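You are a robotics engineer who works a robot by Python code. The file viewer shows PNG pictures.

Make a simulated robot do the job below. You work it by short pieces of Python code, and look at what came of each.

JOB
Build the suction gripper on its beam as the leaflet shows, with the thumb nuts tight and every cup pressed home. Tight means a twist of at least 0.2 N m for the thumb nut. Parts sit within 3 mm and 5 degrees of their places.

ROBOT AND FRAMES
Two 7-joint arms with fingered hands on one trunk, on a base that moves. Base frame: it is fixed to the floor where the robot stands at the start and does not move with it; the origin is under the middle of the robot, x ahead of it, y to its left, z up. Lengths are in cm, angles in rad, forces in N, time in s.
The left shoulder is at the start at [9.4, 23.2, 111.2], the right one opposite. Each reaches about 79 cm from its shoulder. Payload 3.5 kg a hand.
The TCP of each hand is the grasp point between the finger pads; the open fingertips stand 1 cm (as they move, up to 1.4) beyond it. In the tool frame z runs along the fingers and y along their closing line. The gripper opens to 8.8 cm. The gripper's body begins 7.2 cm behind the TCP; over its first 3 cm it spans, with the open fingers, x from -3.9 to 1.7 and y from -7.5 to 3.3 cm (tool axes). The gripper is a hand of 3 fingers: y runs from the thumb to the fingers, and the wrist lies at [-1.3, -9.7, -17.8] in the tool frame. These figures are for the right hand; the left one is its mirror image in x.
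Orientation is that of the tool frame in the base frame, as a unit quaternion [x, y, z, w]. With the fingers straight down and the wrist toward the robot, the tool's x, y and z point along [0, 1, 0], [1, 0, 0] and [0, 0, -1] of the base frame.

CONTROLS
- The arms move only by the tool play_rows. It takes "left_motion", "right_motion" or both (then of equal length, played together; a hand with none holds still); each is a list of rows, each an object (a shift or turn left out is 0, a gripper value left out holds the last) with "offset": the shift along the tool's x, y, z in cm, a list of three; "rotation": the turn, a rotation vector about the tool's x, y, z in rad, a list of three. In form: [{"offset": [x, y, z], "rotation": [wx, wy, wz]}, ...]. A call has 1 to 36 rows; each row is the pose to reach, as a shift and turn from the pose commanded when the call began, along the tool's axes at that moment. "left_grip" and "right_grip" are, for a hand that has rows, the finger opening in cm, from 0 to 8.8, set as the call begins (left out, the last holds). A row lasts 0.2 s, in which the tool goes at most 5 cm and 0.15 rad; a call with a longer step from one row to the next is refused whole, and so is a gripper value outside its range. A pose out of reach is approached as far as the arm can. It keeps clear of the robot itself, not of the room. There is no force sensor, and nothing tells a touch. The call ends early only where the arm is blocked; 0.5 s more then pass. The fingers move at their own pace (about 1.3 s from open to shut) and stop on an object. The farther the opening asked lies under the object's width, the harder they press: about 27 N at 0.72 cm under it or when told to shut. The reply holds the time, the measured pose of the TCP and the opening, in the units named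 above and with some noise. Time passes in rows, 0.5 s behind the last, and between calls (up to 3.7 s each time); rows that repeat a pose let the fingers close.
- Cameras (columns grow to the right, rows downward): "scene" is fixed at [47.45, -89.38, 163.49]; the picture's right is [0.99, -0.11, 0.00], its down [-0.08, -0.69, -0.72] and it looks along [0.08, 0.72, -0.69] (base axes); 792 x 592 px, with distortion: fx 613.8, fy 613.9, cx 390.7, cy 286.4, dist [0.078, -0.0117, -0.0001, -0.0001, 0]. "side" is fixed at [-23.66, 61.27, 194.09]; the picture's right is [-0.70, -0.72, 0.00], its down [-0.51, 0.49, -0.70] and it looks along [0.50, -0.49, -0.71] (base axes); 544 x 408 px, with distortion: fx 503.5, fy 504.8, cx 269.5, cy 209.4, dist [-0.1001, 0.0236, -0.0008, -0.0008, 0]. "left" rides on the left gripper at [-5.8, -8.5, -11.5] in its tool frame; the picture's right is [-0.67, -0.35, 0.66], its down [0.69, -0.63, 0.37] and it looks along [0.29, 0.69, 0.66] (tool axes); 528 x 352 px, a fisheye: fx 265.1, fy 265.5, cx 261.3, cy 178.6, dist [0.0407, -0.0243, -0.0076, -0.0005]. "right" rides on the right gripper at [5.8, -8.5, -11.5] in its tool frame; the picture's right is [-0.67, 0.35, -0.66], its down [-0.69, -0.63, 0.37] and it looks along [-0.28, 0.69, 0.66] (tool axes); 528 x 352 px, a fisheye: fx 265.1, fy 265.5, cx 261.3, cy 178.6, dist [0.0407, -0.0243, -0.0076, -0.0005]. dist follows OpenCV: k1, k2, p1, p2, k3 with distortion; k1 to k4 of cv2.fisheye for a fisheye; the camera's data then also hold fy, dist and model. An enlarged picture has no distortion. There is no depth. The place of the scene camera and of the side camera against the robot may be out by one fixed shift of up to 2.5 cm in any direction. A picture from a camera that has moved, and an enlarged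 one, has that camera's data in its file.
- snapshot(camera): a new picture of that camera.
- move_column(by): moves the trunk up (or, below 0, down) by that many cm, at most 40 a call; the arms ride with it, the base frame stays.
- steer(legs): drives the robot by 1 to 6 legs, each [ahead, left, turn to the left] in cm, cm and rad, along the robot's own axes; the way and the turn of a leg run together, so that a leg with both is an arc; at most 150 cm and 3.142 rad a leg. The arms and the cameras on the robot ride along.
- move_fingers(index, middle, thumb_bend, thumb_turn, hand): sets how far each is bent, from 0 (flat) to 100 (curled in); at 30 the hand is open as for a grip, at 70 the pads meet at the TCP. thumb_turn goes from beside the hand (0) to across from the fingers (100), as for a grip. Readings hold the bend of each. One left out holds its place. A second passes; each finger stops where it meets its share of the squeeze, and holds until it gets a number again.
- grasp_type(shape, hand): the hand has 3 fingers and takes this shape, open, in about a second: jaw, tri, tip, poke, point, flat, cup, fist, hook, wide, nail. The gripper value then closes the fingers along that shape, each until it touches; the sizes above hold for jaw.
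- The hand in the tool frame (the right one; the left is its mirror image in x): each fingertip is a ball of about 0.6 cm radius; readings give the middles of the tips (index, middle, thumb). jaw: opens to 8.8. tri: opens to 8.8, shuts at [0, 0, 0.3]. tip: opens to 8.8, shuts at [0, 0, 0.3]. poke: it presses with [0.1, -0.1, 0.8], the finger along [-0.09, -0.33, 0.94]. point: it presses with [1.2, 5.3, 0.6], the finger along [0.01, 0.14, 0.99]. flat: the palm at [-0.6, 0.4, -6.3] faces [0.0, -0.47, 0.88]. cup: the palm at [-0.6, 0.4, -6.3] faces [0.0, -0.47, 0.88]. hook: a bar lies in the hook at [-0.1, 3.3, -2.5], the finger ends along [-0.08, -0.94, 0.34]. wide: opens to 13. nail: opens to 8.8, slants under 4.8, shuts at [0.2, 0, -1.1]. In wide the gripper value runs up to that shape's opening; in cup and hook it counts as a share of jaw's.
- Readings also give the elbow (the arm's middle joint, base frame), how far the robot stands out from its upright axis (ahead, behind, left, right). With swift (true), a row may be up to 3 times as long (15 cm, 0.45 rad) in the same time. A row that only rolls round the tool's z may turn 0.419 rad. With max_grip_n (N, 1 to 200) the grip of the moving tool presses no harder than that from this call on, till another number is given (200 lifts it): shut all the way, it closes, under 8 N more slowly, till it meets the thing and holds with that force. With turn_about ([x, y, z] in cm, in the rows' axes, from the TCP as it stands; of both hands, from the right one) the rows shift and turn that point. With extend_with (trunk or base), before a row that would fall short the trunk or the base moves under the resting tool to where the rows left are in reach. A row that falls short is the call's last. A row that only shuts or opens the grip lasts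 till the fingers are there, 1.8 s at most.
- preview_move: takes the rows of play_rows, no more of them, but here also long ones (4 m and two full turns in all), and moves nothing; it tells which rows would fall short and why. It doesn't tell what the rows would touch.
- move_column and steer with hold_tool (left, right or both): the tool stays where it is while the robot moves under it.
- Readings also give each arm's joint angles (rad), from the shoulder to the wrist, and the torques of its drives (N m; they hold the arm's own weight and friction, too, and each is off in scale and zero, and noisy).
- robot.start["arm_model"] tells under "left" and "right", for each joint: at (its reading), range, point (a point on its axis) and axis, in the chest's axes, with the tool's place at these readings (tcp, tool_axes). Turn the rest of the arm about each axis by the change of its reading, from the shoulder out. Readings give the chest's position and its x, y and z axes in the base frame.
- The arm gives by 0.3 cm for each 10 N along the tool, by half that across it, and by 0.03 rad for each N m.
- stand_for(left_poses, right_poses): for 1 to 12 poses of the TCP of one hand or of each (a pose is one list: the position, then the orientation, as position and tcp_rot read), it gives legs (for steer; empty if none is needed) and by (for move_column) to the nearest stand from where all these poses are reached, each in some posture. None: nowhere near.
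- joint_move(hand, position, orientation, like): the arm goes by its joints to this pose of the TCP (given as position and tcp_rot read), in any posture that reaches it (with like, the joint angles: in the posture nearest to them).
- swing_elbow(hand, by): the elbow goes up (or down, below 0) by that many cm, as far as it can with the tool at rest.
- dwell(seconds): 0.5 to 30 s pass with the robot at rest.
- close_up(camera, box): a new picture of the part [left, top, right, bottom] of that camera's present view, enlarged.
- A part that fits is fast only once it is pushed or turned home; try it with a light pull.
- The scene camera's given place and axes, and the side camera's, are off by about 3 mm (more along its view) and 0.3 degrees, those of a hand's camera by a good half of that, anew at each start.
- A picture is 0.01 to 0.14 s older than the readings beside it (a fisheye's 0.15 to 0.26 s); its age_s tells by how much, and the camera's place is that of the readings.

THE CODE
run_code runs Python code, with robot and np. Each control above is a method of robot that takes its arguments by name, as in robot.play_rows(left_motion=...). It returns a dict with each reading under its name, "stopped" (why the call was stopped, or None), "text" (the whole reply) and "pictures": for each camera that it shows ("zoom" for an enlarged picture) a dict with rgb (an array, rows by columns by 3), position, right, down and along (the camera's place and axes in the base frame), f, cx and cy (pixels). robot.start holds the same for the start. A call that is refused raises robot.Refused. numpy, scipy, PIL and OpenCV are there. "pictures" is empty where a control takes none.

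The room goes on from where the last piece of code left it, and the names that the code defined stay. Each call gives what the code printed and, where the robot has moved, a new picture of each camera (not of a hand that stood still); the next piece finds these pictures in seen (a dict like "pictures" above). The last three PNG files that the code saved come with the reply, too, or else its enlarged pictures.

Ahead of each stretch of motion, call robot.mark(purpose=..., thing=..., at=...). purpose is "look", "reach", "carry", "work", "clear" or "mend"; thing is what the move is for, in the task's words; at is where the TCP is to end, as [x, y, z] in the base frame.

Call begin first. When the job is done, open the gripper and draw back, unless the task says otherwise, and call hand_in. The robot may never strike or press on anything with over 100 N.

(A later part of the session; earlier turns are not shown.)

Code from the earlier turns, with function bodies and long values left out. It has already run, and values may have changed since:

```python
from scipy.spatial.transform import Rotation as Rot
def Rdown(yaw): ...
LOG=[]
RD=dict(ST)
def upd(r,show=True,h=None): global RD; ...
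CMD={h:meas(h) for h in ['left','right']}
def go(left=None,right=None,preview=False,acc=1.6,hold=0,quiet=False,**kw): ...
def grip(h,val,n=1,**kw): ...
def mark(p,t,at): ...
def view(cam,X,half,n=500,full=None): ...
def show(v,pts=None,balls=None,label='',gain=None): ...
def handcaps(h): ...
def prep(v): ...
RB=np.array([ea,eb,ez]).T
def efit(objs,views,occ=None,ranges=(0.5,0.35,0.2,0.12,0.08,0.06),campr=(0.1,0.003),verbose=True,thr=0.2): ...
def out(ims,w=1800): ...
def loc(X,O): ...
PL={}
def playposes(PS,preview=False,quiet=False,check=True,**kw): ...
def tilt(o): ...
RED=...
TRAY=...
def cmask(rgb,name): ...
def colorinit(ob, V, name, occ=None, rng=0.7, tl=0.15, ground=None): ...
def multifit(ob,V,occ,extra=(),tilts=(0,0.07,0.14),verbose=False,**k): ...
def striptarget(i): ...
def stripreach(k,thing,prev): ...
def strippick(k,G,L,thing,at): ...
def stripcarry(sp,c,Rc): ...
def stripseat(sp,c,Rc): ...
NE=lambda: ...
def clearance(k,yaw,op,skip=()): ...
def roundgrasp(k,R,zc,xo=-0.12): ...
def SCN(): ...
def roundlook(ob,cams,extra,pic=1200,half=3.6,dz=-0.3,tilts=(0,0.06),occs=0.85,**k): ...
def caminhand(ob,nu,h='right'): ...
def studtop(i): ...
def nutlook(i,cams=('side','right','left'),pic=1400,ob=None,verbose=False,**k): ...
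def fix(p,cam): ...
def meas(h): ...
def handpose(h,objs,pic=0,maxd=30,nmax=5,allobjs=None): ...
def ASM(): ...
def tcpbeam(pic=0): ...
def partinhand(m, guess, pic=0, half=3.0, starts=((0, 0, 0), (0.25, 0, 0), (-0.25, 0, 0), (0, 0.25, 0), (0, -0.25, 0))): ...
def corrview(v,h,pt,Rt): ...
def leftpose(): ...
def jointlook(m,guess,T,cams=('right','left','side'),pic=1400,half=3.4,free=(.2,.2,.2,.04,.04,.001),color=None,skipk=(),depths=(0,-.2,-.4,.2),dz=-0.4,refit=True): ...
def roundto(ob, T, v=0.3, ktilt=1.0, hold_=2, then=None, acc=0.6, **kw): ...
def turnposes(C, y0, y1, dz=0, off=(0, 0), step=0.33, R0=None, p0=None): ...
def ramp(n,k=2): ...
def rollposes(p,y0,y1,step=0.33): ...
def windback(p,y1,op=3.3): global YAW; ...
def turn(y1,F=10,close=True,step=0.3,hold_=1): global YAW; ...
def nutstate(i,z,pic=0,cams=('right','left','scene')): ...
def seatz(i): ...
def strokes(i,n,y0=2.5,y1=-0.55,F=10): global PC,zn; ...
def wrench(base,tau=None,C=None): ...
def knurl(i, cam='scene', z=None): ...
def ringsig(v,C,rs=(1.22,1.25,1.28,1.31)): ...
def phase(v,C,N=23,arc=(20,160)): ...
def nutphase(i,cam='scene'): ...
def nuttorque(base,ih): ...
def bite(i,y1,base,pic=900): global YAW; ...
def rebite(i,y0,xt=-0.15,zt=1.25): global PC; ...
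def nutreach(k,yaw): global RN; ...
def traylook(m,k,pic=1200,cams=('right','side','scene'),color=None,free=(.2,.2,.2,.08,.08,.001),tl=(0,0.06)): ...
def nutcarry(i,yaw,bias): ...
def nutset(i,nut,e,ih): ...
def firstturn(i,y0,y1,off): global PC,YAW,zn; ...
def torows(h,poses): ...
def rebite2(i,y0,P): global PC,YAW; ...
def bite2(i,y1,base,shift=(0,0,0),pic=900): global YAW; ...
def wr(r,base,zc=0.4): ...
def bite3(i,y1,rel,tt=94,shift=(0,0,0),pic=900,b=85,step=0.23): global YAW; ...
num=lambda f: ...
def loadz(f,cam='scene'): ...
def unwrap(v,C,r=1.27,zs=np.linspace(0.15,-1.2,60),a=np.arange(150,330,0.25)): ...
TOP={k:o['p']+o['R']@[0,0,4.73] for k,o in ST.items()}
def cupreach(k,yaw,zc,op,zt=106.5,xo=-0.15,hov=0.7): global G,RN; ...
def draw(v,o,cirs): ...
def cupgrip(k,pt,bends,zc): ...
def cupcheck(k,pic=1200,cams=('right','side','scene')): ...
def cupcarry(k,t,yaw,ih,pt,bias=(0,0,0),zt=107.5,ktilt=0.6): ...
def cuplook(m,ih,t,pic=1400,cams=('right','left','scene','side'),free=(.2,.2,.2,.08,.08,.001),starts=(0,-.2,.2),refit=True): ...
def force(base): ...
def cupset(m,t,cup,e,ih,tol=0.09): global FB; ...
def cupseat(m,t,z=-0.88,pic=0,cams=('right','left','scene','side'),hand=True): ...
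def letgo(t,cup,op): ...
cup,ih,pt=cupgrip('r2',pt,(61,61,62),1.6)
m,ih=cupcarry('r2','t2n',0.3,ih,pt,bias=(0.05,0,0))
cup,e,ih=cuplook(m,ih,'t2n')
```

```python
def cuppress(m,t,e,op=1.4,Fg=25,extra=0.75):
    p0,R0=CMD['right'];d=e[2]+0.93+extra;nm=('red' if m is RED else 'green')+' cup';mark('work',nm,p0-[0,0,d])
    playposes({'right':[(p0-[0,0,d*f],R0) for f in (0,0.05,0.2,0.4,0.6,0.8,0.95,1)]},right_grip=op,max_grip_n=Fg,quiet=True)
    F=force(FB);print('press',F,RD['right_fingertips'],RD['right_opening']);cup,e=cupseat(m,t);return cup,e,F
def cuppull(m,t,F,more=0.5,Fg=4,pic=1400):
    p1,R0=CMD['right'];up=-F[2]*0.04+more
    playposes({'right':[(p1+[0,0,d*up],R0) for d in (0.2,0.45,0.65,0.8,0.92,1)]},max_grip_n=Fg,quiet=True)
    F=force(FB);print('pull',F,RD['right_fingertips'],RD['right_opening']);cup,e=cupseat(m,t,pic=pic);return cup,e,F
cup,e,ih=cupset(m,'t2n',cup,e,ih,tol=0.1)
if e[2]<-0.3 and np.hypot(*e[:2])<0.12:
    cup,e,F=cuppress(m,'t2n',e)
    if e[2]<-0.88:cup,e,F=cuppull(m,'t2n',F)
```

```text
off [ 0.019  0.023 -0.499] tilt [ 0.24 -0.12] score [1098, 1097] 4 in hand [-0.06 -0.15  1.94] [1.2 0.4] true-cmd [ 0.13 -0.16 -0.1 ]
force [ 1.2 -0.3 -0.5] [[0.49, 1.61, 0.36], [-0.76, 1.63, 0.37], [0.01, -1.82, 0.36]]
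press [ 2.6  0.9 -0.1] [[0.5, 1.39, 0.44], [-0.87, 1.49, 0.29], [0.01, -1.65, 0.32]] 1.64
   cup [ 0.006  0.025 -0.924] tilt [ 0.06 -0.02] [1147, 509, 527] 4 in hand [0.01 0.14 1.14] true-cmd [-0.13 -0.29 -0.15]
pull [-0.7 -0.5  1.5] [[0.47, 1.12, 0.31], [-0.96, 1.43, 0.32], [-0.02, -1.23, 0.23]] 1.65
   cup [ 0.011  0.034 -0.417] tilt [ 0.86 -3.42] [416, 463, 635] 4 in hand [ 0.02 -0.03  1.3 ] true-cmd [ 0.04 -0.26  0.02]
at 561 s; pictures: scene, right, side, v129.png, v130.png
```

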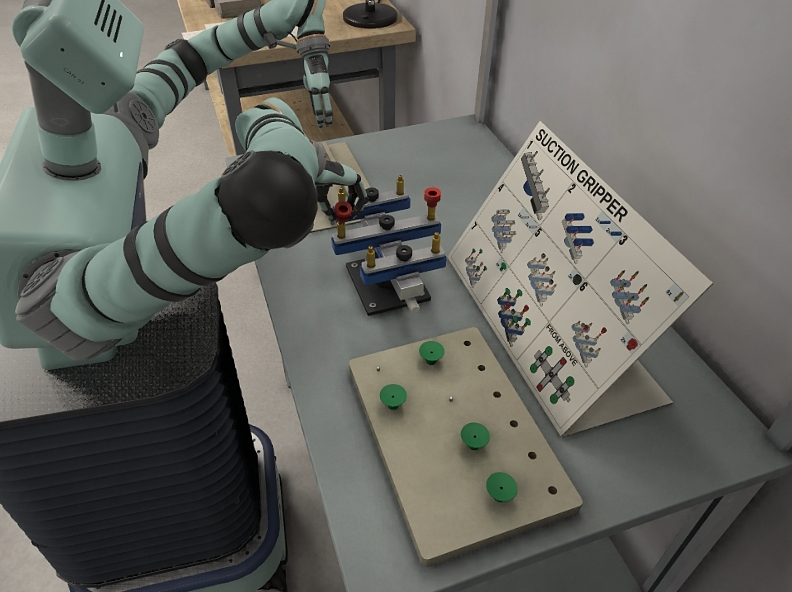

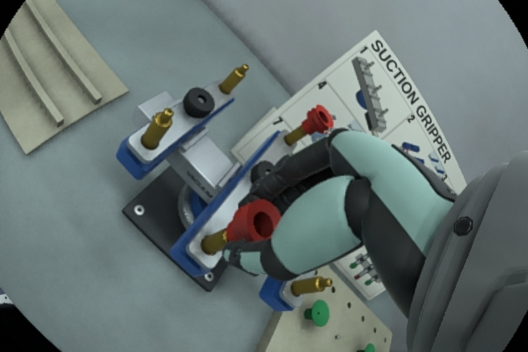

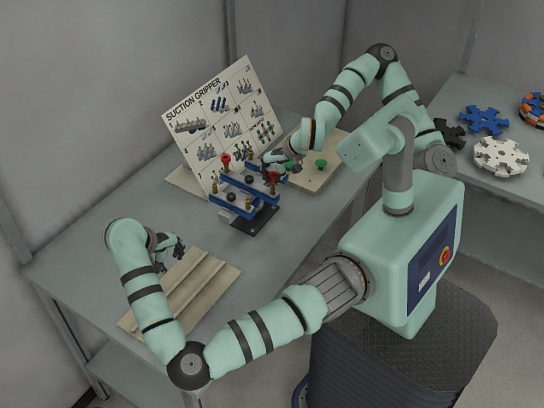

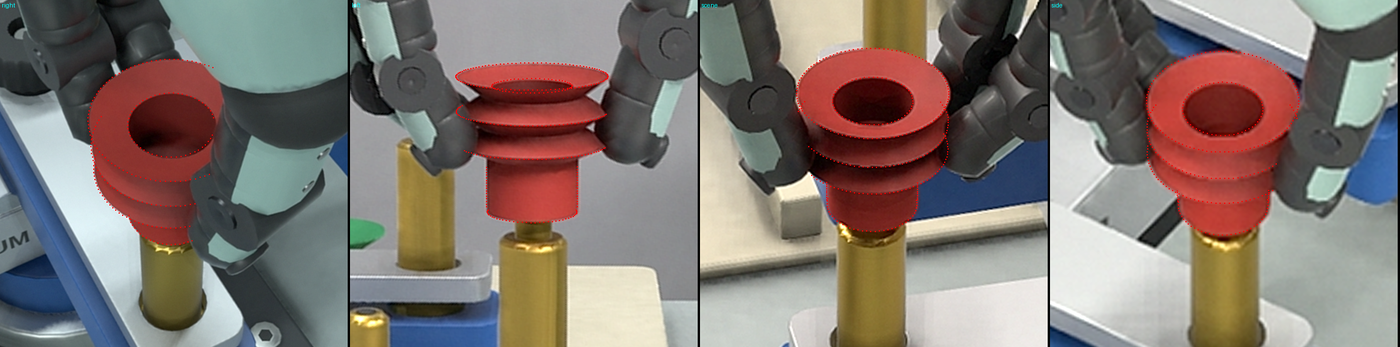

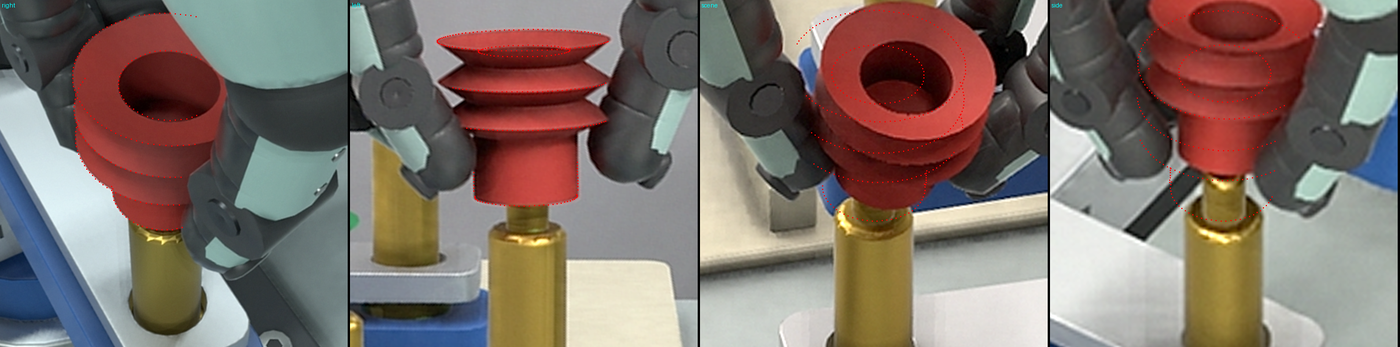

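```python
def cupfree(m,p,R=None,t=None,pic=1600,cams=('right','left','scene','side'),tl=0.4,tilts=(0,0.08)):
    pt,Rt=tcpbeam();col='red' if m is RED else 'green';ob={'m':m,'p':np.array(p,float),'R':RB.copy() if R is None else R.copy(),'free':[.3,.3,.3,.15,.15,.001]};C=ob['p']+[0,0,0.9];V=[]
    for c in cams:
        v=view(c,C,3.2,600)
        if c=='right':v=corrview(v,c,pt,Rt)
        if c=='left':v=corrview(v,c,*leftpose())
        if cmask(v['rgb'][100:400,150:450],col).mean()>0.12:V.append(prep(v))
    occ=handcaps('right');occ[:,:3]+=pt-meas('right')[0];occ[:,3]*=0.8
    colorinit(ob,V,col,rng=0.7,tl=tl)
    ob,vs,nu=multifit(ob,V,occ,tilts=tilts,campr=(.01,.0003),thr=0.14)
    if pic:out([show(v,v['pts']) for v in vs],pic)
    e=loc(ob['p'],TOP[t]);ih=(Rt.T@(ob['p']-pt),Rt.T@ob['R'])
    print('off',e,'tilt',tilt(ob),'score',round(ob['score']),len(V),'in hand',ih[0].round(2),np.degrees(ih[1][:2,2]).round(1),'true-cmd',(pt-CMD['right'][0]).round(2));return ob,e,ih
cup,e,ih=cupfree(RED,TOP['t2n']+[0,0,-0.3],Rot.from_rotvec([0.25,0,0]).as_matrix()@RB,'t2n')
print(LOG[-1]['text'])
```

```text
off [ 0.22   0.195 -0.152] tilt [  4.6  -16.56] score 427 4 in hand [0.18 0.19 1.04] [-15.2   3.4] true-cmd [ 0.04 -0.26  0.02]
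clock: 560.9
left_position: [46.67, 25.84, 101.0]
left_tcp_rot: [0.993, 0.116, 0.003, 0.001]
left_opening: 3.6
left_shape: jaw
left_bend: [54.0, 54.0, 54.0, 100.0]
left_fingertips: [[-0.5, 2.38, 0.42], [0.98, 2.24, 0.25], [-0.03, -2.43, 0.2]]
left_joint angles: [0.679, 1.429, -0.014, 1.731, 2.745, -2.007, -0.25]
left_joint torques: [7.14, 10.45, 5.74, 0.27, 0.42, 0.22, 0.02]
left_elbow: [19.22, 39.86, 106.83]
right_position: [49.12, -9.83, 102.88]
right_tcp_rot: [0.592, 0.805, 0.009, -0.011]
right_opening: 1.65
right_shape: jaw
right_bend: [66.0, 63.0, 63.0, 100.0]
right_fingertips: [[0.47, 1.12, 0.31], [-0.96, 1.43, 0.32], [-0.02, -1.23, 0.23]]
right_joint angles: [2.346, 0.892, -1.632, 2.183, 1.801, -1.405, 2.094]
right_joint torques: [11.09, 3.16, 4.17, -3.02, -0.41, -0.14, 0.07]
right_elbow: [41.86, -41.94, 129.14]
right joints allow a turn about the tool's z of: [1.396, -2.269]
trunk travel left (down, up): [-17.5, 27.9]
robot x, y, heading: [6.45, -14.01, 0.103]
stands out: [49.4, 24.7, 59.2, 37.7]
chest position: [9.91, -13.63, 109.35]
chest axes: [[0.9728, 0.0999, -0.2091], [-0.1025, 0.9947, -0.0015], [0.2079, 0.0229, 0.9779]]
at 561 s; pictures: v131.png
```

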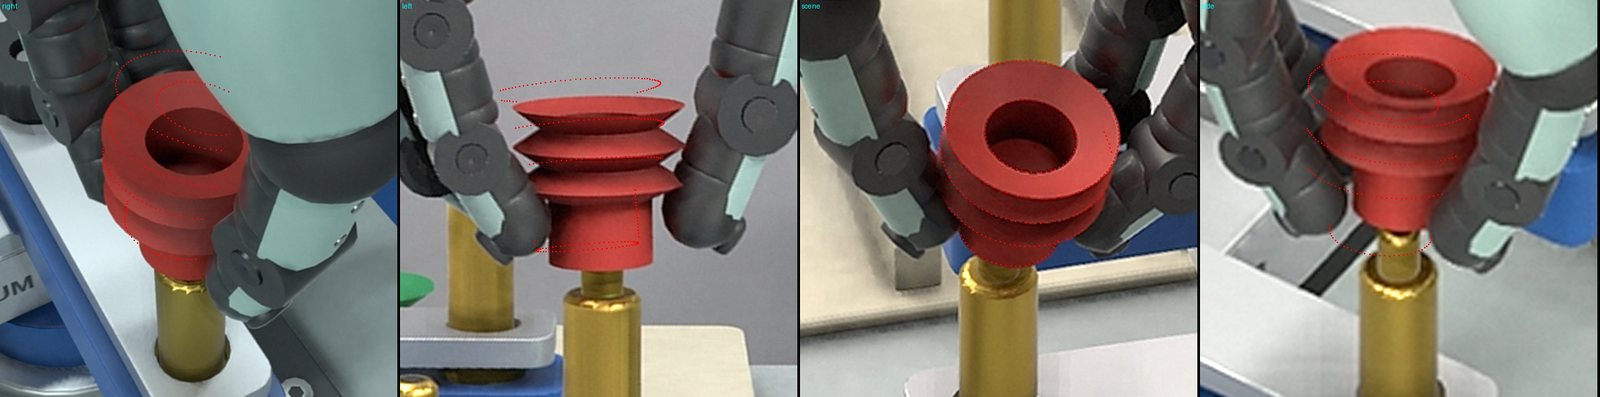

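```python
def cupmulti(ob,t,ds=(0,.2,.4,.6,.8,-.2),ray=None,pic=1600,cams=('right','left','scene','side')):
    m=ob['m'];pt,Rt=tcpbeam();col='red' if m is RED else 'green';C=ob['p']+[0,0,0.9];V=[]
    for c in cams:
        v=view(c,C,3.2,600)
        if c=='right':v=corrview(v,c,pt,Rt)
        if c=='left':v=corrview(v,c,*leftpose())
        if c==(ray or 'scene'):dr=-v['along']
        if cmask(v['rgb'][100:400,150:450],col).mean()>0.12:V.append(prep(v))
    occ=handcaps('right');occ[:,:3]+=pt-meas('right')[0];occ[:,3]*=0.8;best=None;sc_=[]
    for d in ds:
        o=dict(ob,free=[.3,.3,.3,.1,.1,.001]);o['p']=ob['p']+d*dr
        vs,nu=efit([o],V,occ,ranges=(.25,.15,.08,.05),campr=(.01,.0003),verbose=False,thr=0.14);sc_.append(round(o['score']))
        if best is None or o['score']>best[0]['score']:best=(o,vs)
    ob,vs=best
    if pic:out([show(v,v['pts']) for v in vs],pic)
    e=loc(ob['p'],TOP[t]);ih=(Rt.T@(ob['p']-pt),Rt.T@ob['R'])
    print('off',e,'tilt',tilt(ob),'score',sc_,'in hand',ih[0].round(2),np.degrees(ih[1][:2,2]).round(1),'true-cmd',(pt-CMD['right'][0]).round(2));return ob,e,ih
cup,e,ih=cupmulti(cup,'t2n')
```

```text
off [ 0.137 -0.171  0.101] tilt [  4.65 -15.81] score [446, 542, 546, 537, 501, 483] in hand [-0.18  0.08  0.78] [-14.4   3.5] true-cmd [ 0.04 -0.26  0.02]
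at 561 s; pictures: v132.png
```

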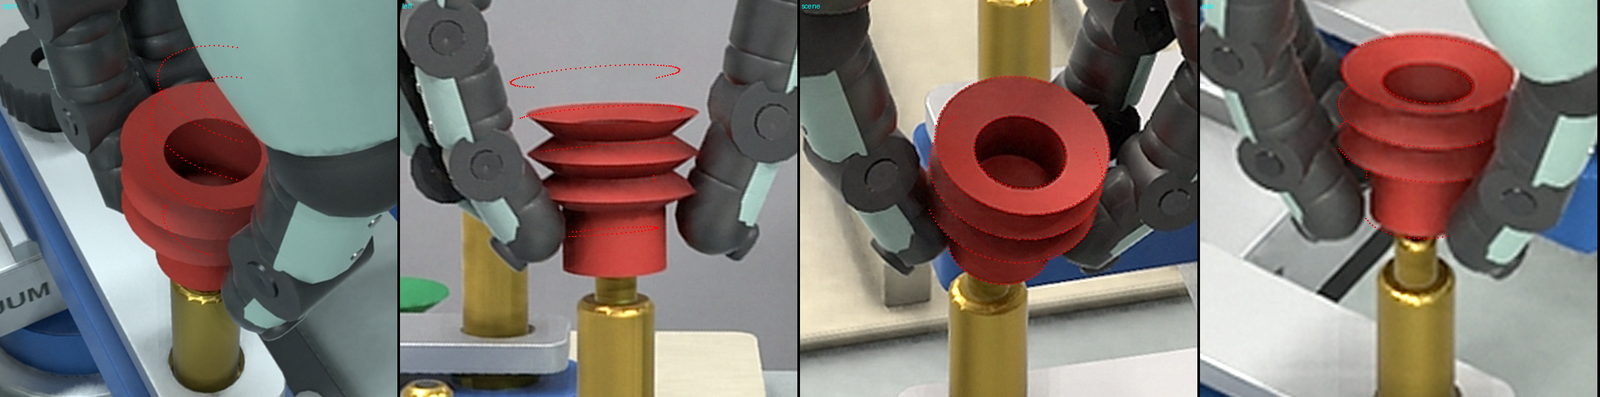

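```python
mark('mend','red cup',CMD['right'][0])
upd(robot.dwell(seconds=0.5));print(RD['right_fingertips'],RD['right_bend'],RD['right_opening'])
cup,e,ih=cupmulti(cup,'t2n',ds=(0,.2,-.2,.4))
```

```text
[[0.47, 1.12, 0.31], [-0.97, 1.48, 0.31], [0.03, -1.08, 0.19]] [66.0, 62.0, 63.0, 100.0] 1.56
off [ 0.191 -0.273  0.203] tilt [  5.42 -14.35] score [833, 833, 508, 833] in hand [-0.27  0.13  0.74] [-13.1   4.4] true-cmd [ 0.04 -0.27  0.09]
at 561 s; pictures: scene, side, v133.png
```

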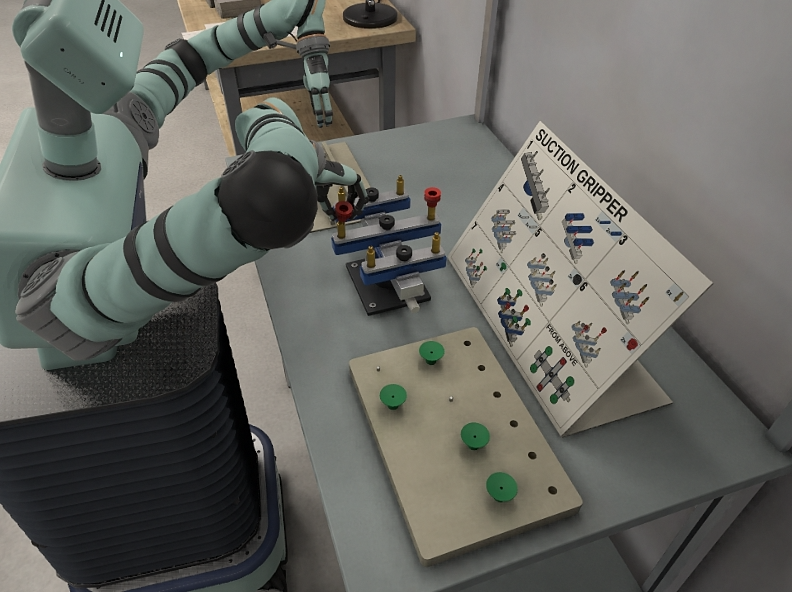

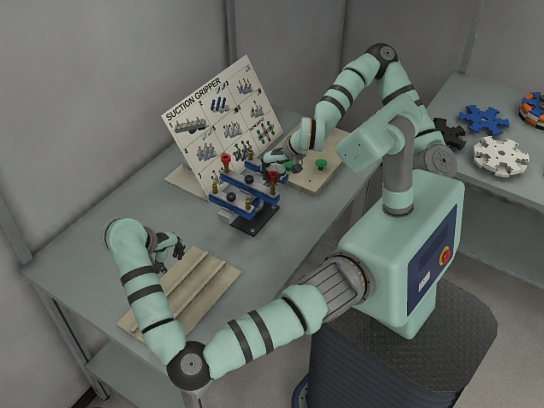

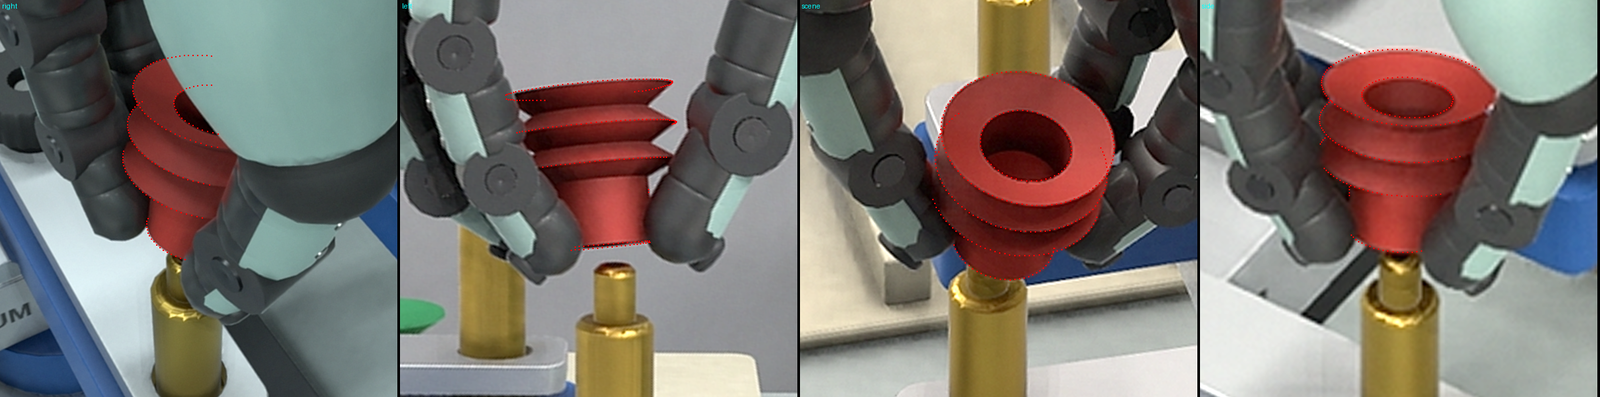

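```python
mark('mend','red cup',TOP['t2n']+[0,0,0.3])
roundto(cup,TOP['t2n']+[0,0,0.35],ktilt=0.95,acc=0.8)
cup,e,ih=cuplook(m,ih,'t2n',refit=False,starts=(0,.2,-.2),pic=1600)
```

```text
off [ 0.025 -0.003  0.244] tilt [ 0.42 -0.47] score [612, 557, 474] 4 in hand [-0.42  0.31  0.71] [-13.    4.4] true-cmd [-0.16 -0.16 -0.04]
at 563 s; pictures: scene, right, side, v134.png
```

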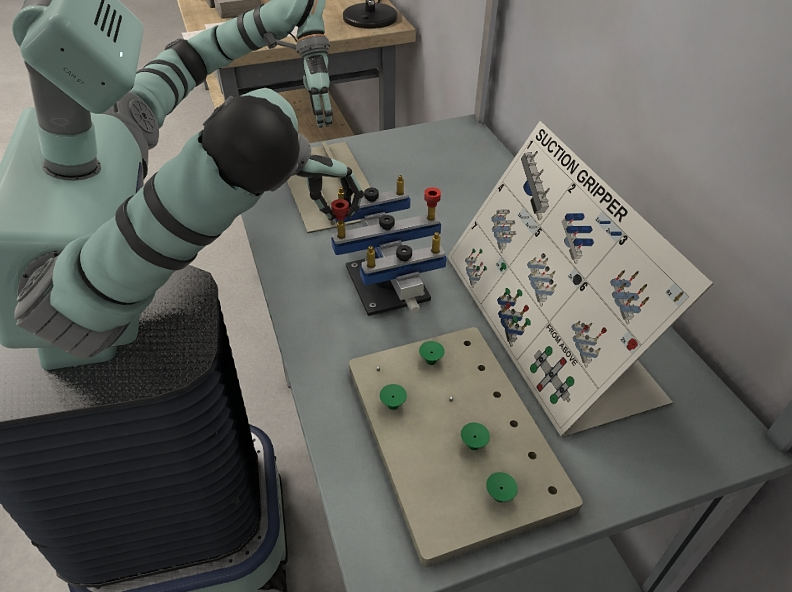

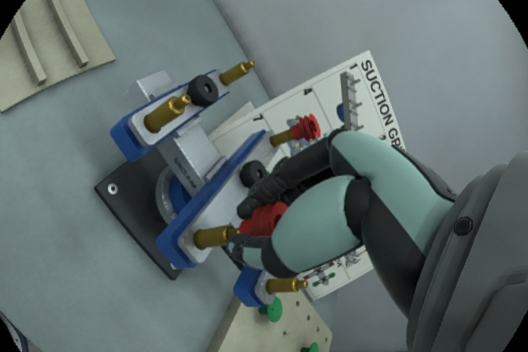

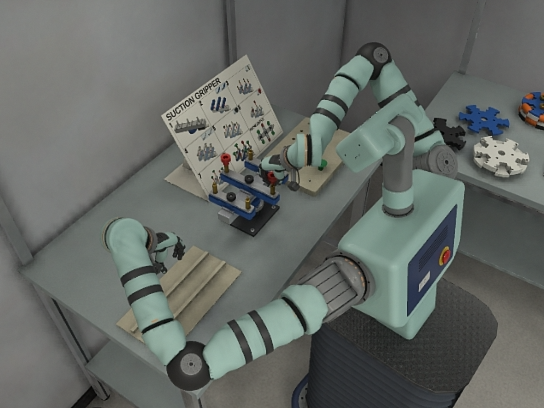

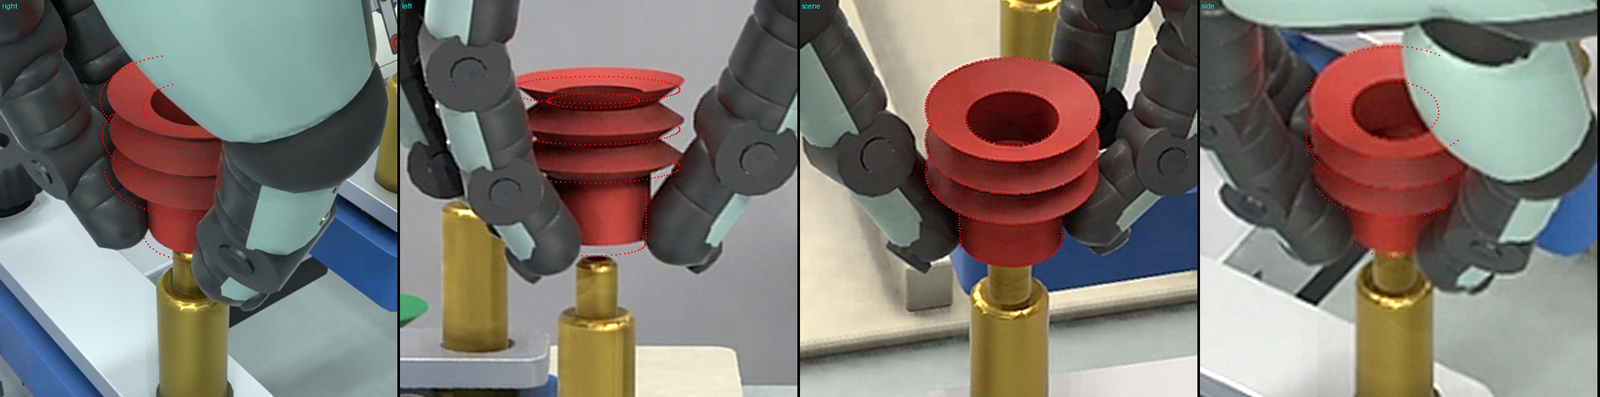

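```python
cup,e,ih=cupmulti(cup,'t2n',ds=(0.1,.2,.3,0))
```

```text
off [-0.    -0.064  0.289] tilt [ 0.46 -0.52] score [887, 890, 892, 887] in hand [-0.49  0.28  0.67] [-13.    4.4] true-cmd [-0.16 -0.16 -0.04]
at 563 s; pictures: v135.png
```

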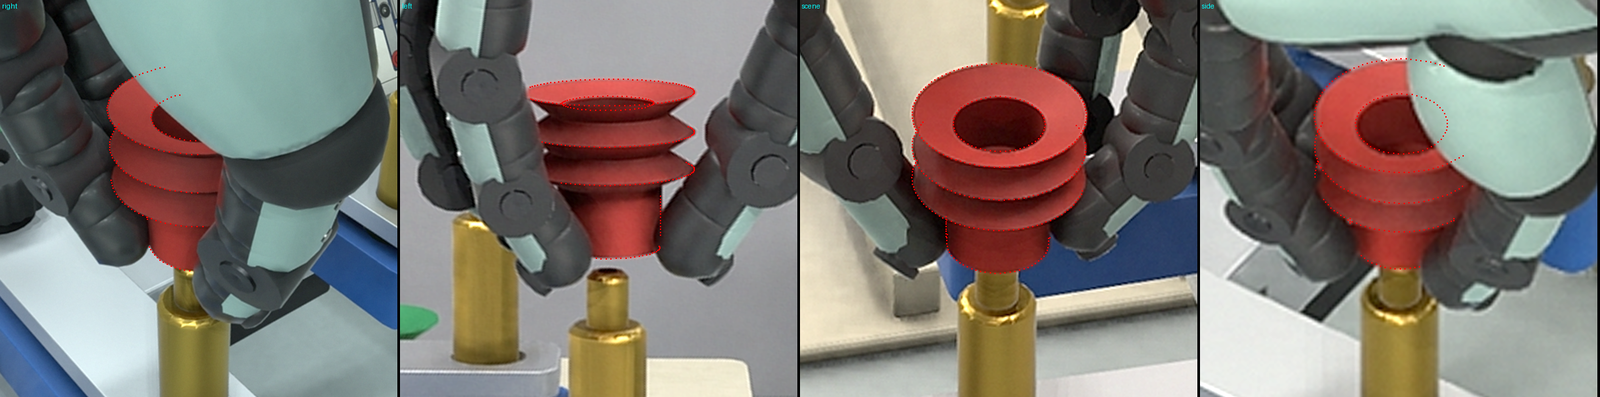

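```python
roundto(cup,TOP['t2n']+[0,0,0.12]+RB@(e*[.3,.3,0]),ktilt=0.3,then=(0.62,0.22))
cup=dict(cup,p=TOP['t2n']+[0,0,-0.45]);cup,e,ih=cupmulti(cup,'t2n',ds=(0,.15,.3,-.15,.5))
```

```text
off [-0.024  0.    -0.459] tilt [ 0.01 -1.6 ] score [931, 931, 530, 931, 524] in hand [-0.4   0.21  0.53] [-13.9   3.9] true-cmd [-0.07 -0.23 -0.11]
at 565 s; pictures: scene, right, side, v136.png
```

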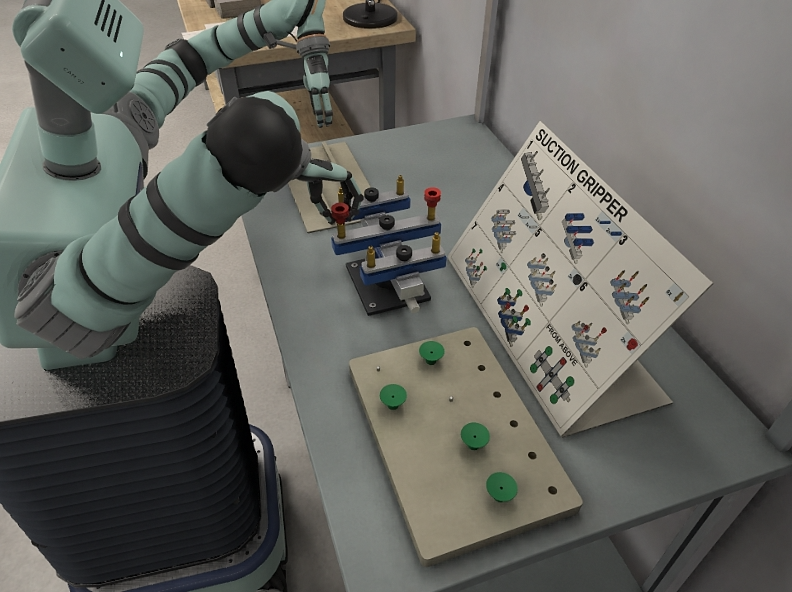

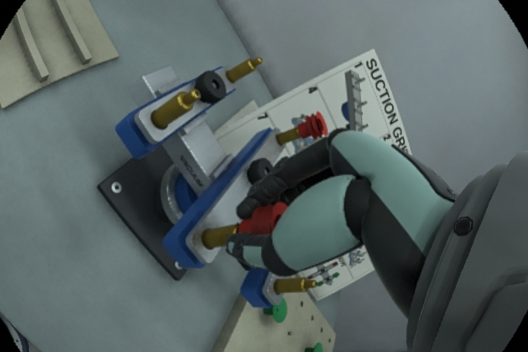

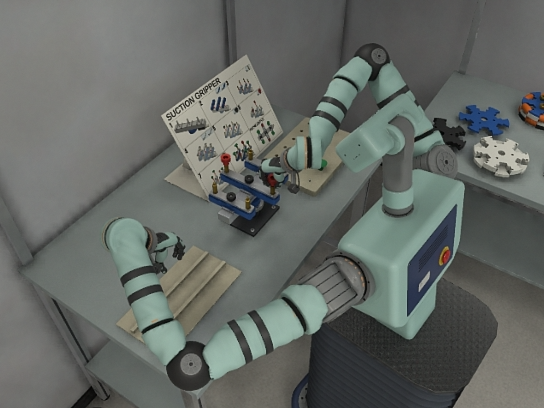

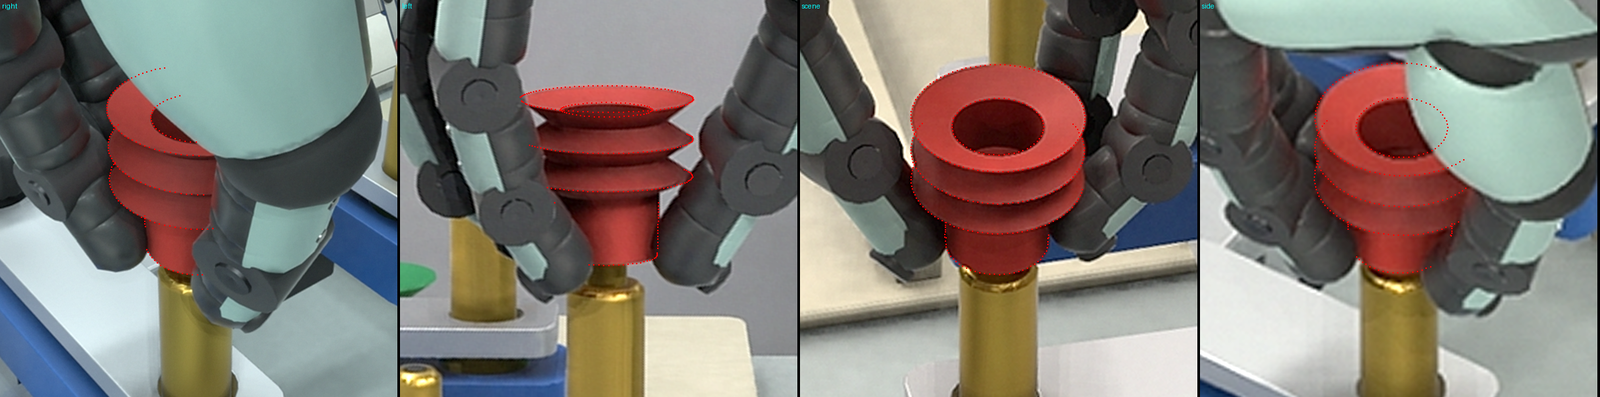

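```python
grip('right',4.0,quiet=True);print(RD['right_opening'])
RN=Rdown(0.3);G=TOP['t2n']+[0,0,-0.92+2.4]-RN@np.array([-0.15,0,0]);mark('mend','red cup',G)
go(right=[(G-np.array([0,-0.15,-0.05]),RN,1.0)],acc=0.8,hold=2)
FB=np.array(RD['right_joint torques'])
cup,e=cupseat(m,'t2n',pic=1600)
```

```text
3.94
right t 567.9 pos [ 48.83  -9.49 103.57] err [-0.03 -0.07 -0.2 ] [-3. -0.  1.] open 3.93 q [ 2.38  0.88 -1.64  2.17  1.84 -1.43  2.08] tips [[0.58, 2.6, 0.32], [-0.85, 2.59, 0.36], [-0.03, -2.58, 0.21]]
   cup [-0.015  0.036 -0.804] tilt [-0.08  0.07] [1278, 1278, 494] 4 in hand [-0.14 -0.1   2.03] true-cmd [ 0.07 -0.1  -0.31]
at 568 s; pictures: scene, right, side, v137.png
```

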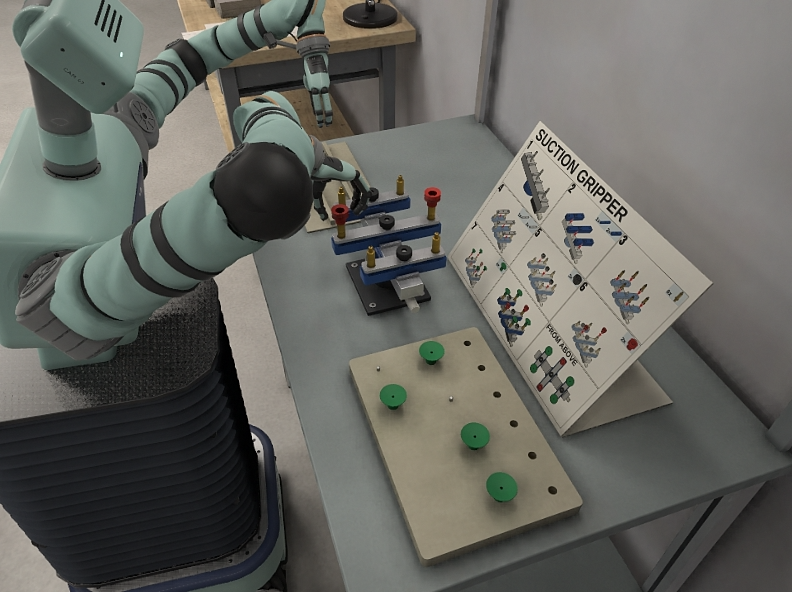

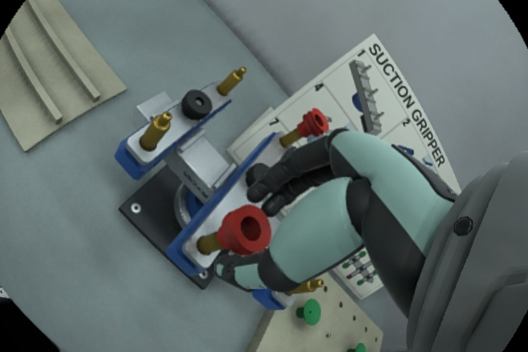

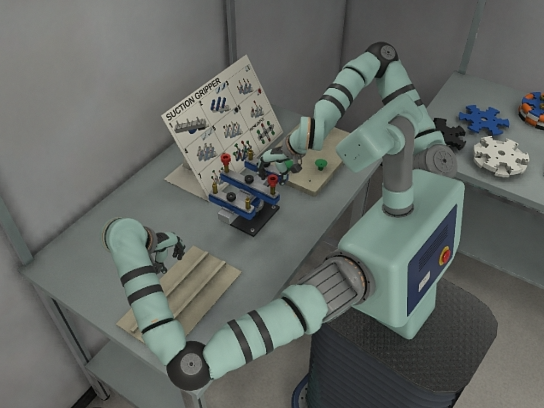

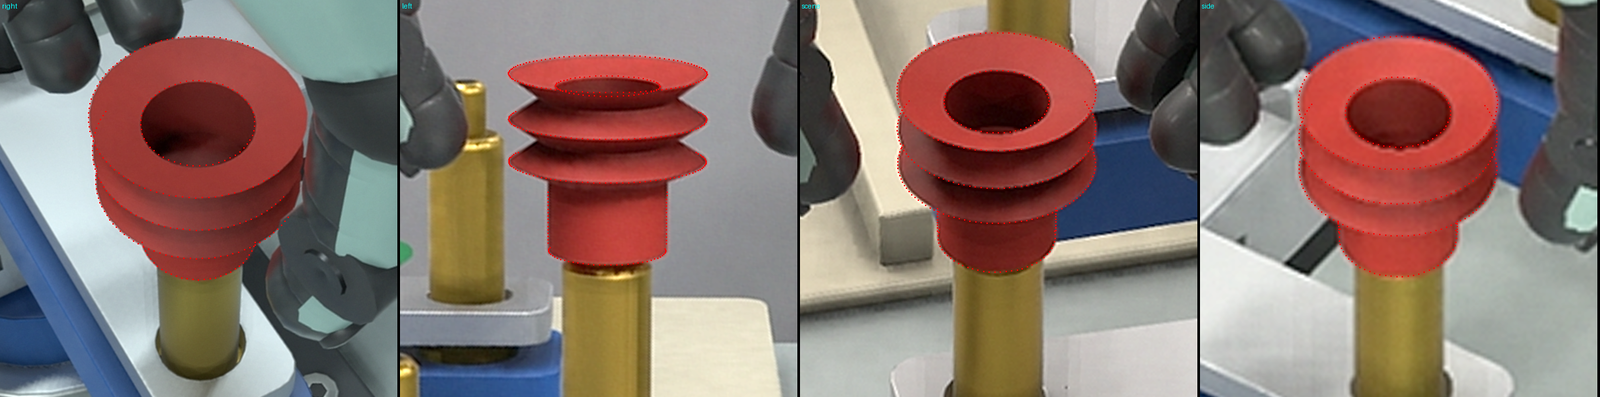

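```python
p0,R0=CMD['right'];mark('work','red cup',p0-[0,0,0.2]);p1=p0+[0,0,0.38]
playposes({'right':[(p0+[0,0,0.25],R0),(p1,R0),(p1,R0),(p1,R0)]+[(p1-[0,0,d],R0) for d in (0.15,0.35,0.52,0.6)]},right_grip=1.9,max_grip_n=20,quiet=True)
F=force(FB);print('press',F,RD['right_fingertips'],RD['right_opening']);cup,e=cupseat(m,'t2n',pic=1400)
```

```text
press [-0.8  0.6 -7.1] [[0.5, 1.62, 0.32], [-0.96, 1.54, 0.32], [-0.06, -1.82, 0.25]] 2.08
   cup [-0.021  0.033 -0.925] tilt [-0.35  0.11] [1057, 559, 462] 4 in hand [-0.23 -0.13  2.44] true-cmd [ 0.07 -0.01  0.21]
at 570 s; pictures: scene, right, side, v138.png
```

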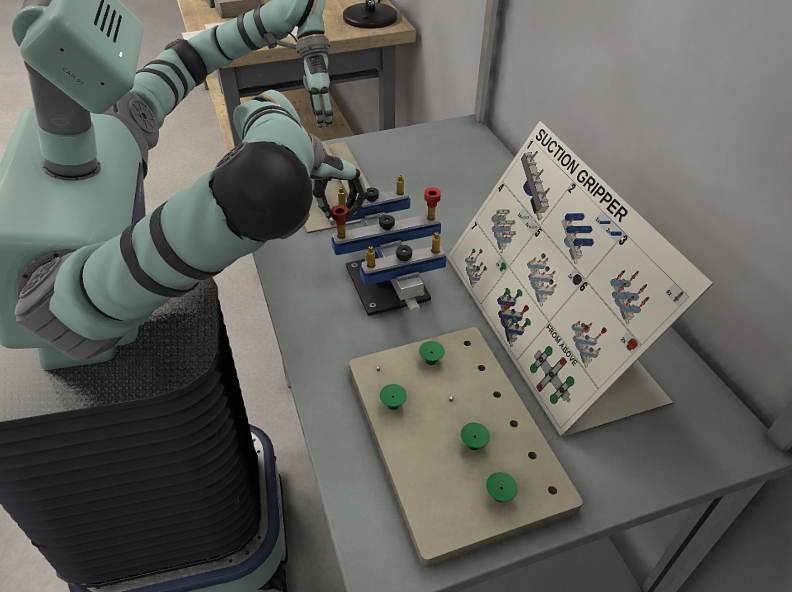

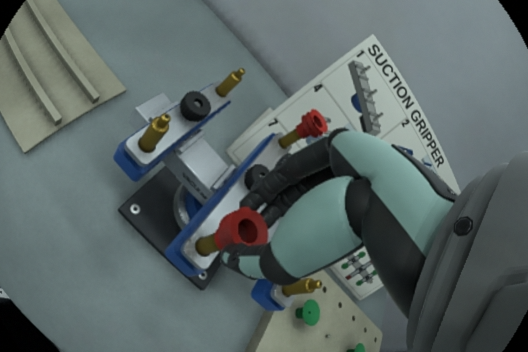

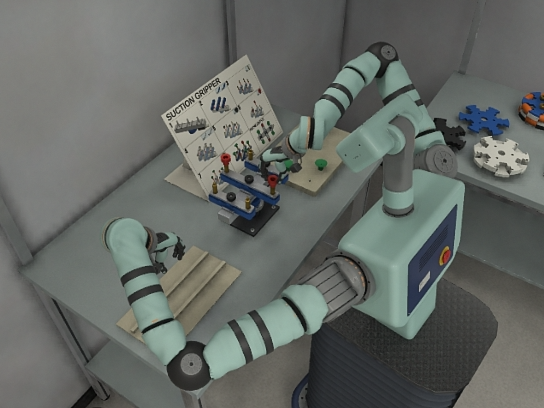

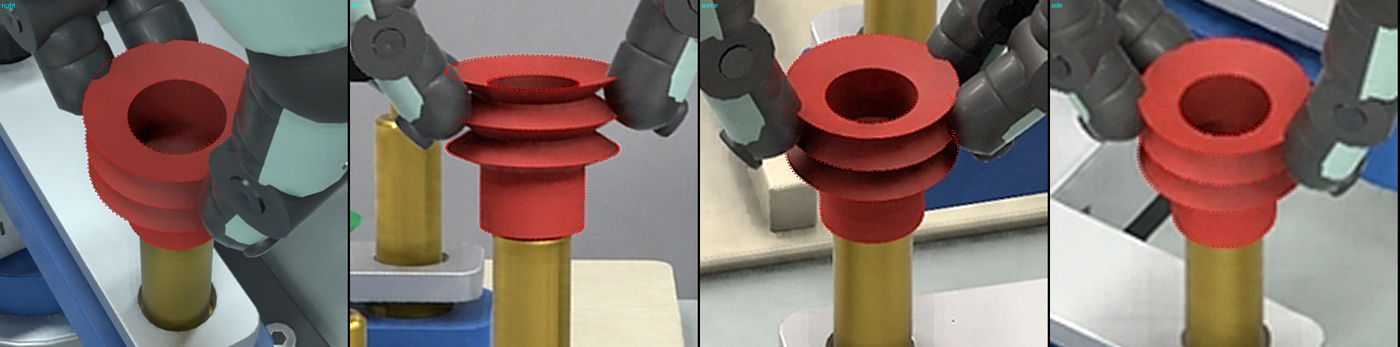

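```python
p0,R0=CMD['right']
playposes({'right':[(p0-[0,0,d],R0) for d in (0.12,0.2)]},quiet=True);F=force(FB);print(F);cup,e=cupseat(m,'t2n')
cup,e,F=cuppull(m,'t2n',F,more=0.35)
```

```text
[ -0.4   0.6 -11.5]
   cup [-0.021  0.032 -0.927] tilt [-0.2   0.17] [1076, 543, 502] 4 in hand [ 0.01 -0.08  2.23] true-cmd [ 0.09 -0.26  0.2 ]
pull [-2.3 -1.1  4.8] [[0.51, 1.55, 0.42], [-0.98, 1.6, 0.46], [0.06, -1.83, 0.19]] 2.01
   cup [-0.032  0.024 -0.921] tilt [-0.32 -0.08] [1050, 430, 457] 4 in hand [-0.29 -0.07  2.58] true-cmd [-0.01  0.02 -0.26]
at 573 s; pictures: scene, side, v139.png
```

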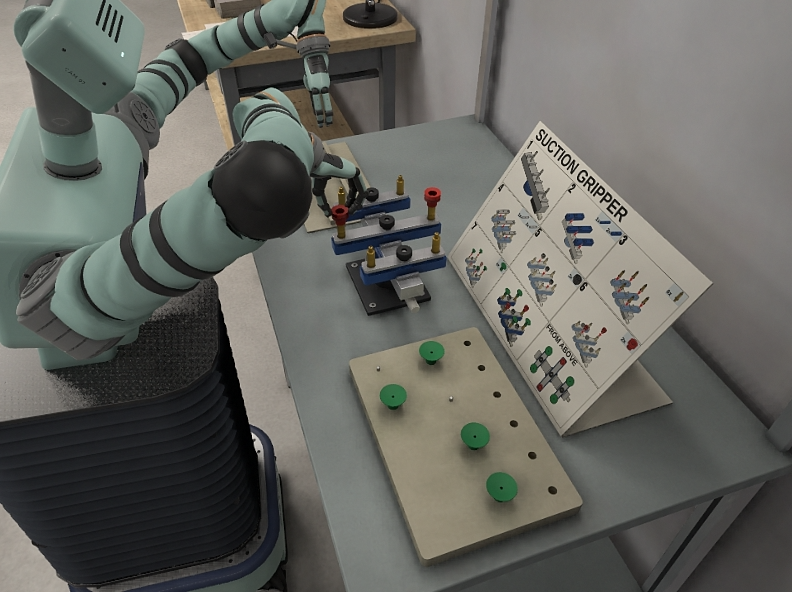

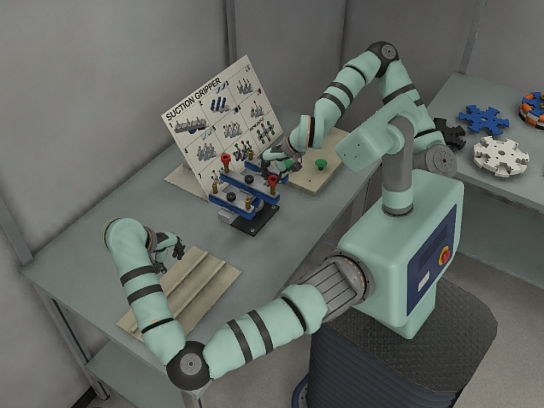

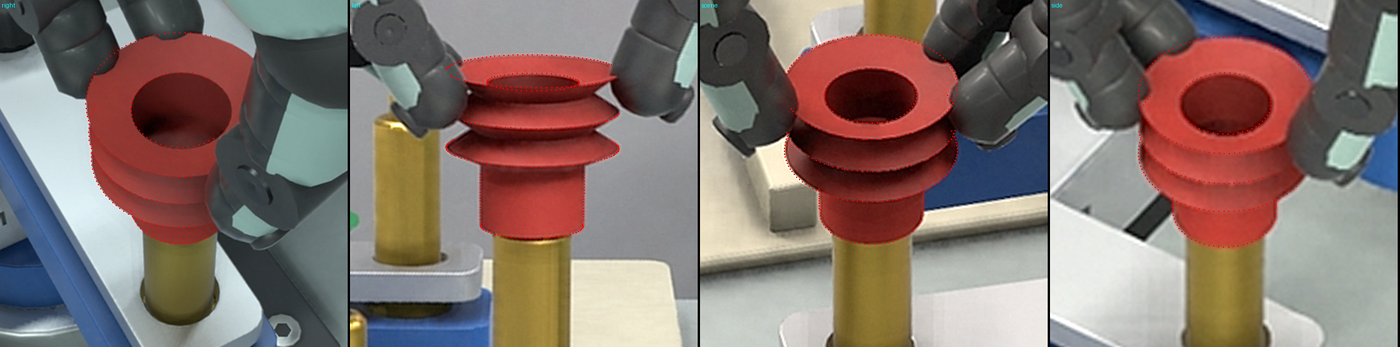

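```python
letgo('t2n',cup,4.0)
pt=cupreach('g4',0.45,2.33,5.2,zt=107)
```

```text
3.95 [[0.49, 2.52, 0.34], [-0.94, 2.56, 0.23], [0.05, -2.72, 0.26]]
right t 580.4 pos [ 66.77 -52.12  90.76] err [ 0.08  0.12 -0.01] [0. 4. 4.] open 4.99 q [ 1.6   1.67 -1.65  1.56  2.21 -0.72 -0.1 ] tips [[0.43, 3.1, 0.3], [-0.9, 3.22, 0.31], [0.02, -3.36, 0.18]]
right/Rev:130/130 right/Rev:186/186
  cam right nuis [-0.08  -0.045 -0.059] [-1.2  4.1  1.6]
cup in hand [-0.231 -0.01   3.265] true-cmd [ 0.001  0.079 -0.065] meas-cmd [ 0.081  0.124 -0.006]
at 580 s; pictures: scene, right, side, v140.png
```

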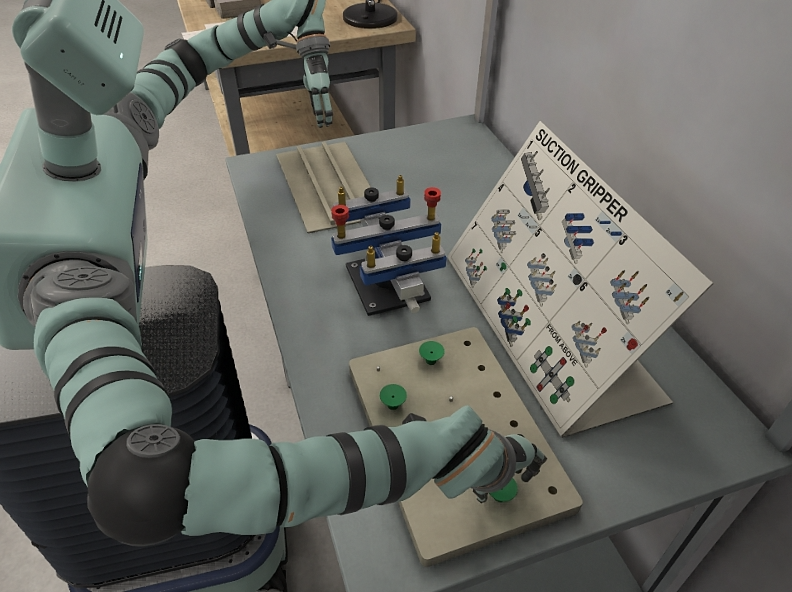

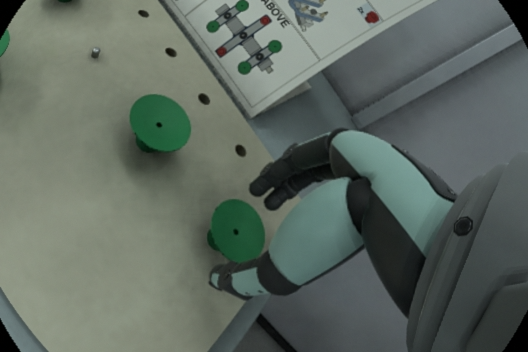

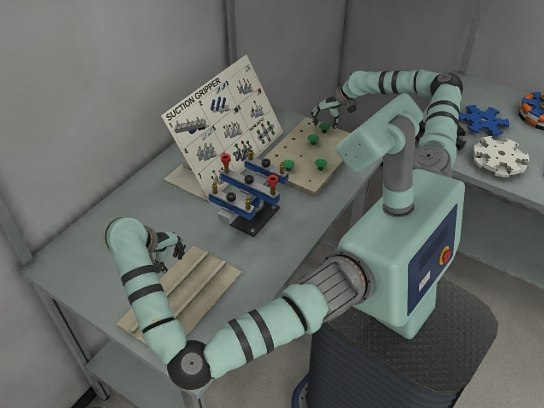

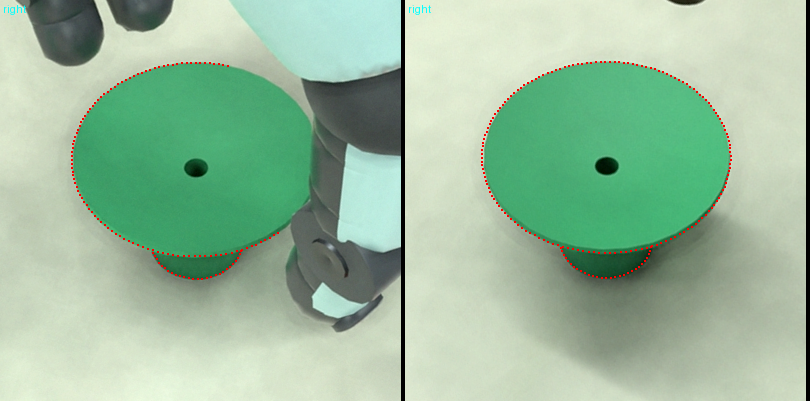

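```python
def greengrip(k,pt,bends=(56,56,56),F=7):
    CMD['right']=(pt,RN);go(right=[(G,RN,0.5)],max_grip_n=F,hold=1,quiet=True)
    pt,Rt=handpose('right',SCN(),maxd=35);ih=Rt.T@(TRAY[k]['p']-pt);print('before closing',ih.round(2),'meas',(Rt.T@(TRAY[k]['p']-meas('right')[0])).round(2))
    if abs(ih[2]-2.62)>0.2 or abs(ih[0]+0.17)>0.3 or abs(ih[1])>0.3:
        p0=CMD['right'][0];go(right=[(p0+RN@(ih-[-0.17,0,2.62])*0.8,RN,0.3)],hold=1,quiet=True)
        pt,Rt=handpose('right',SCN(),maxd=35);ih=Rt.T@(TRAY[k]['p']-pt);print('corrected',ih.round(2))
    upd(robot.move_fingers(index=bends[0],middle=bends[1],thumb_bend=bends[2],hand='right'));print(RD['right_bend'],RD['right_fingertips'],RD['right_joint torques'])
    return cupcheck(k,pic=1500)
cup,ih,pt=greengrip('g4',pt)
```

```text
before closing [-0.32 -0.02  2.74] meas [-0.23 -0.04  2.74]
[52.0, 53.0, 55.0, 100.0] [[0.51, 2.5, 0.35], [-0.99, 2.37, 0.4], [0.03, -2.23, 0.24]] [8.81, 4.19, 5.39, -1.61, -0.02, 0.26, 0.07]
g4 [-0.056 -0.034  0.054] [3.41 1.15] in hand [-0.36 -0.14  2.67] [0.5 3.3] true-cmd [0.   0.2  0.09] score 385
at 582 s; pictures: scene, right, side, v141.png
```

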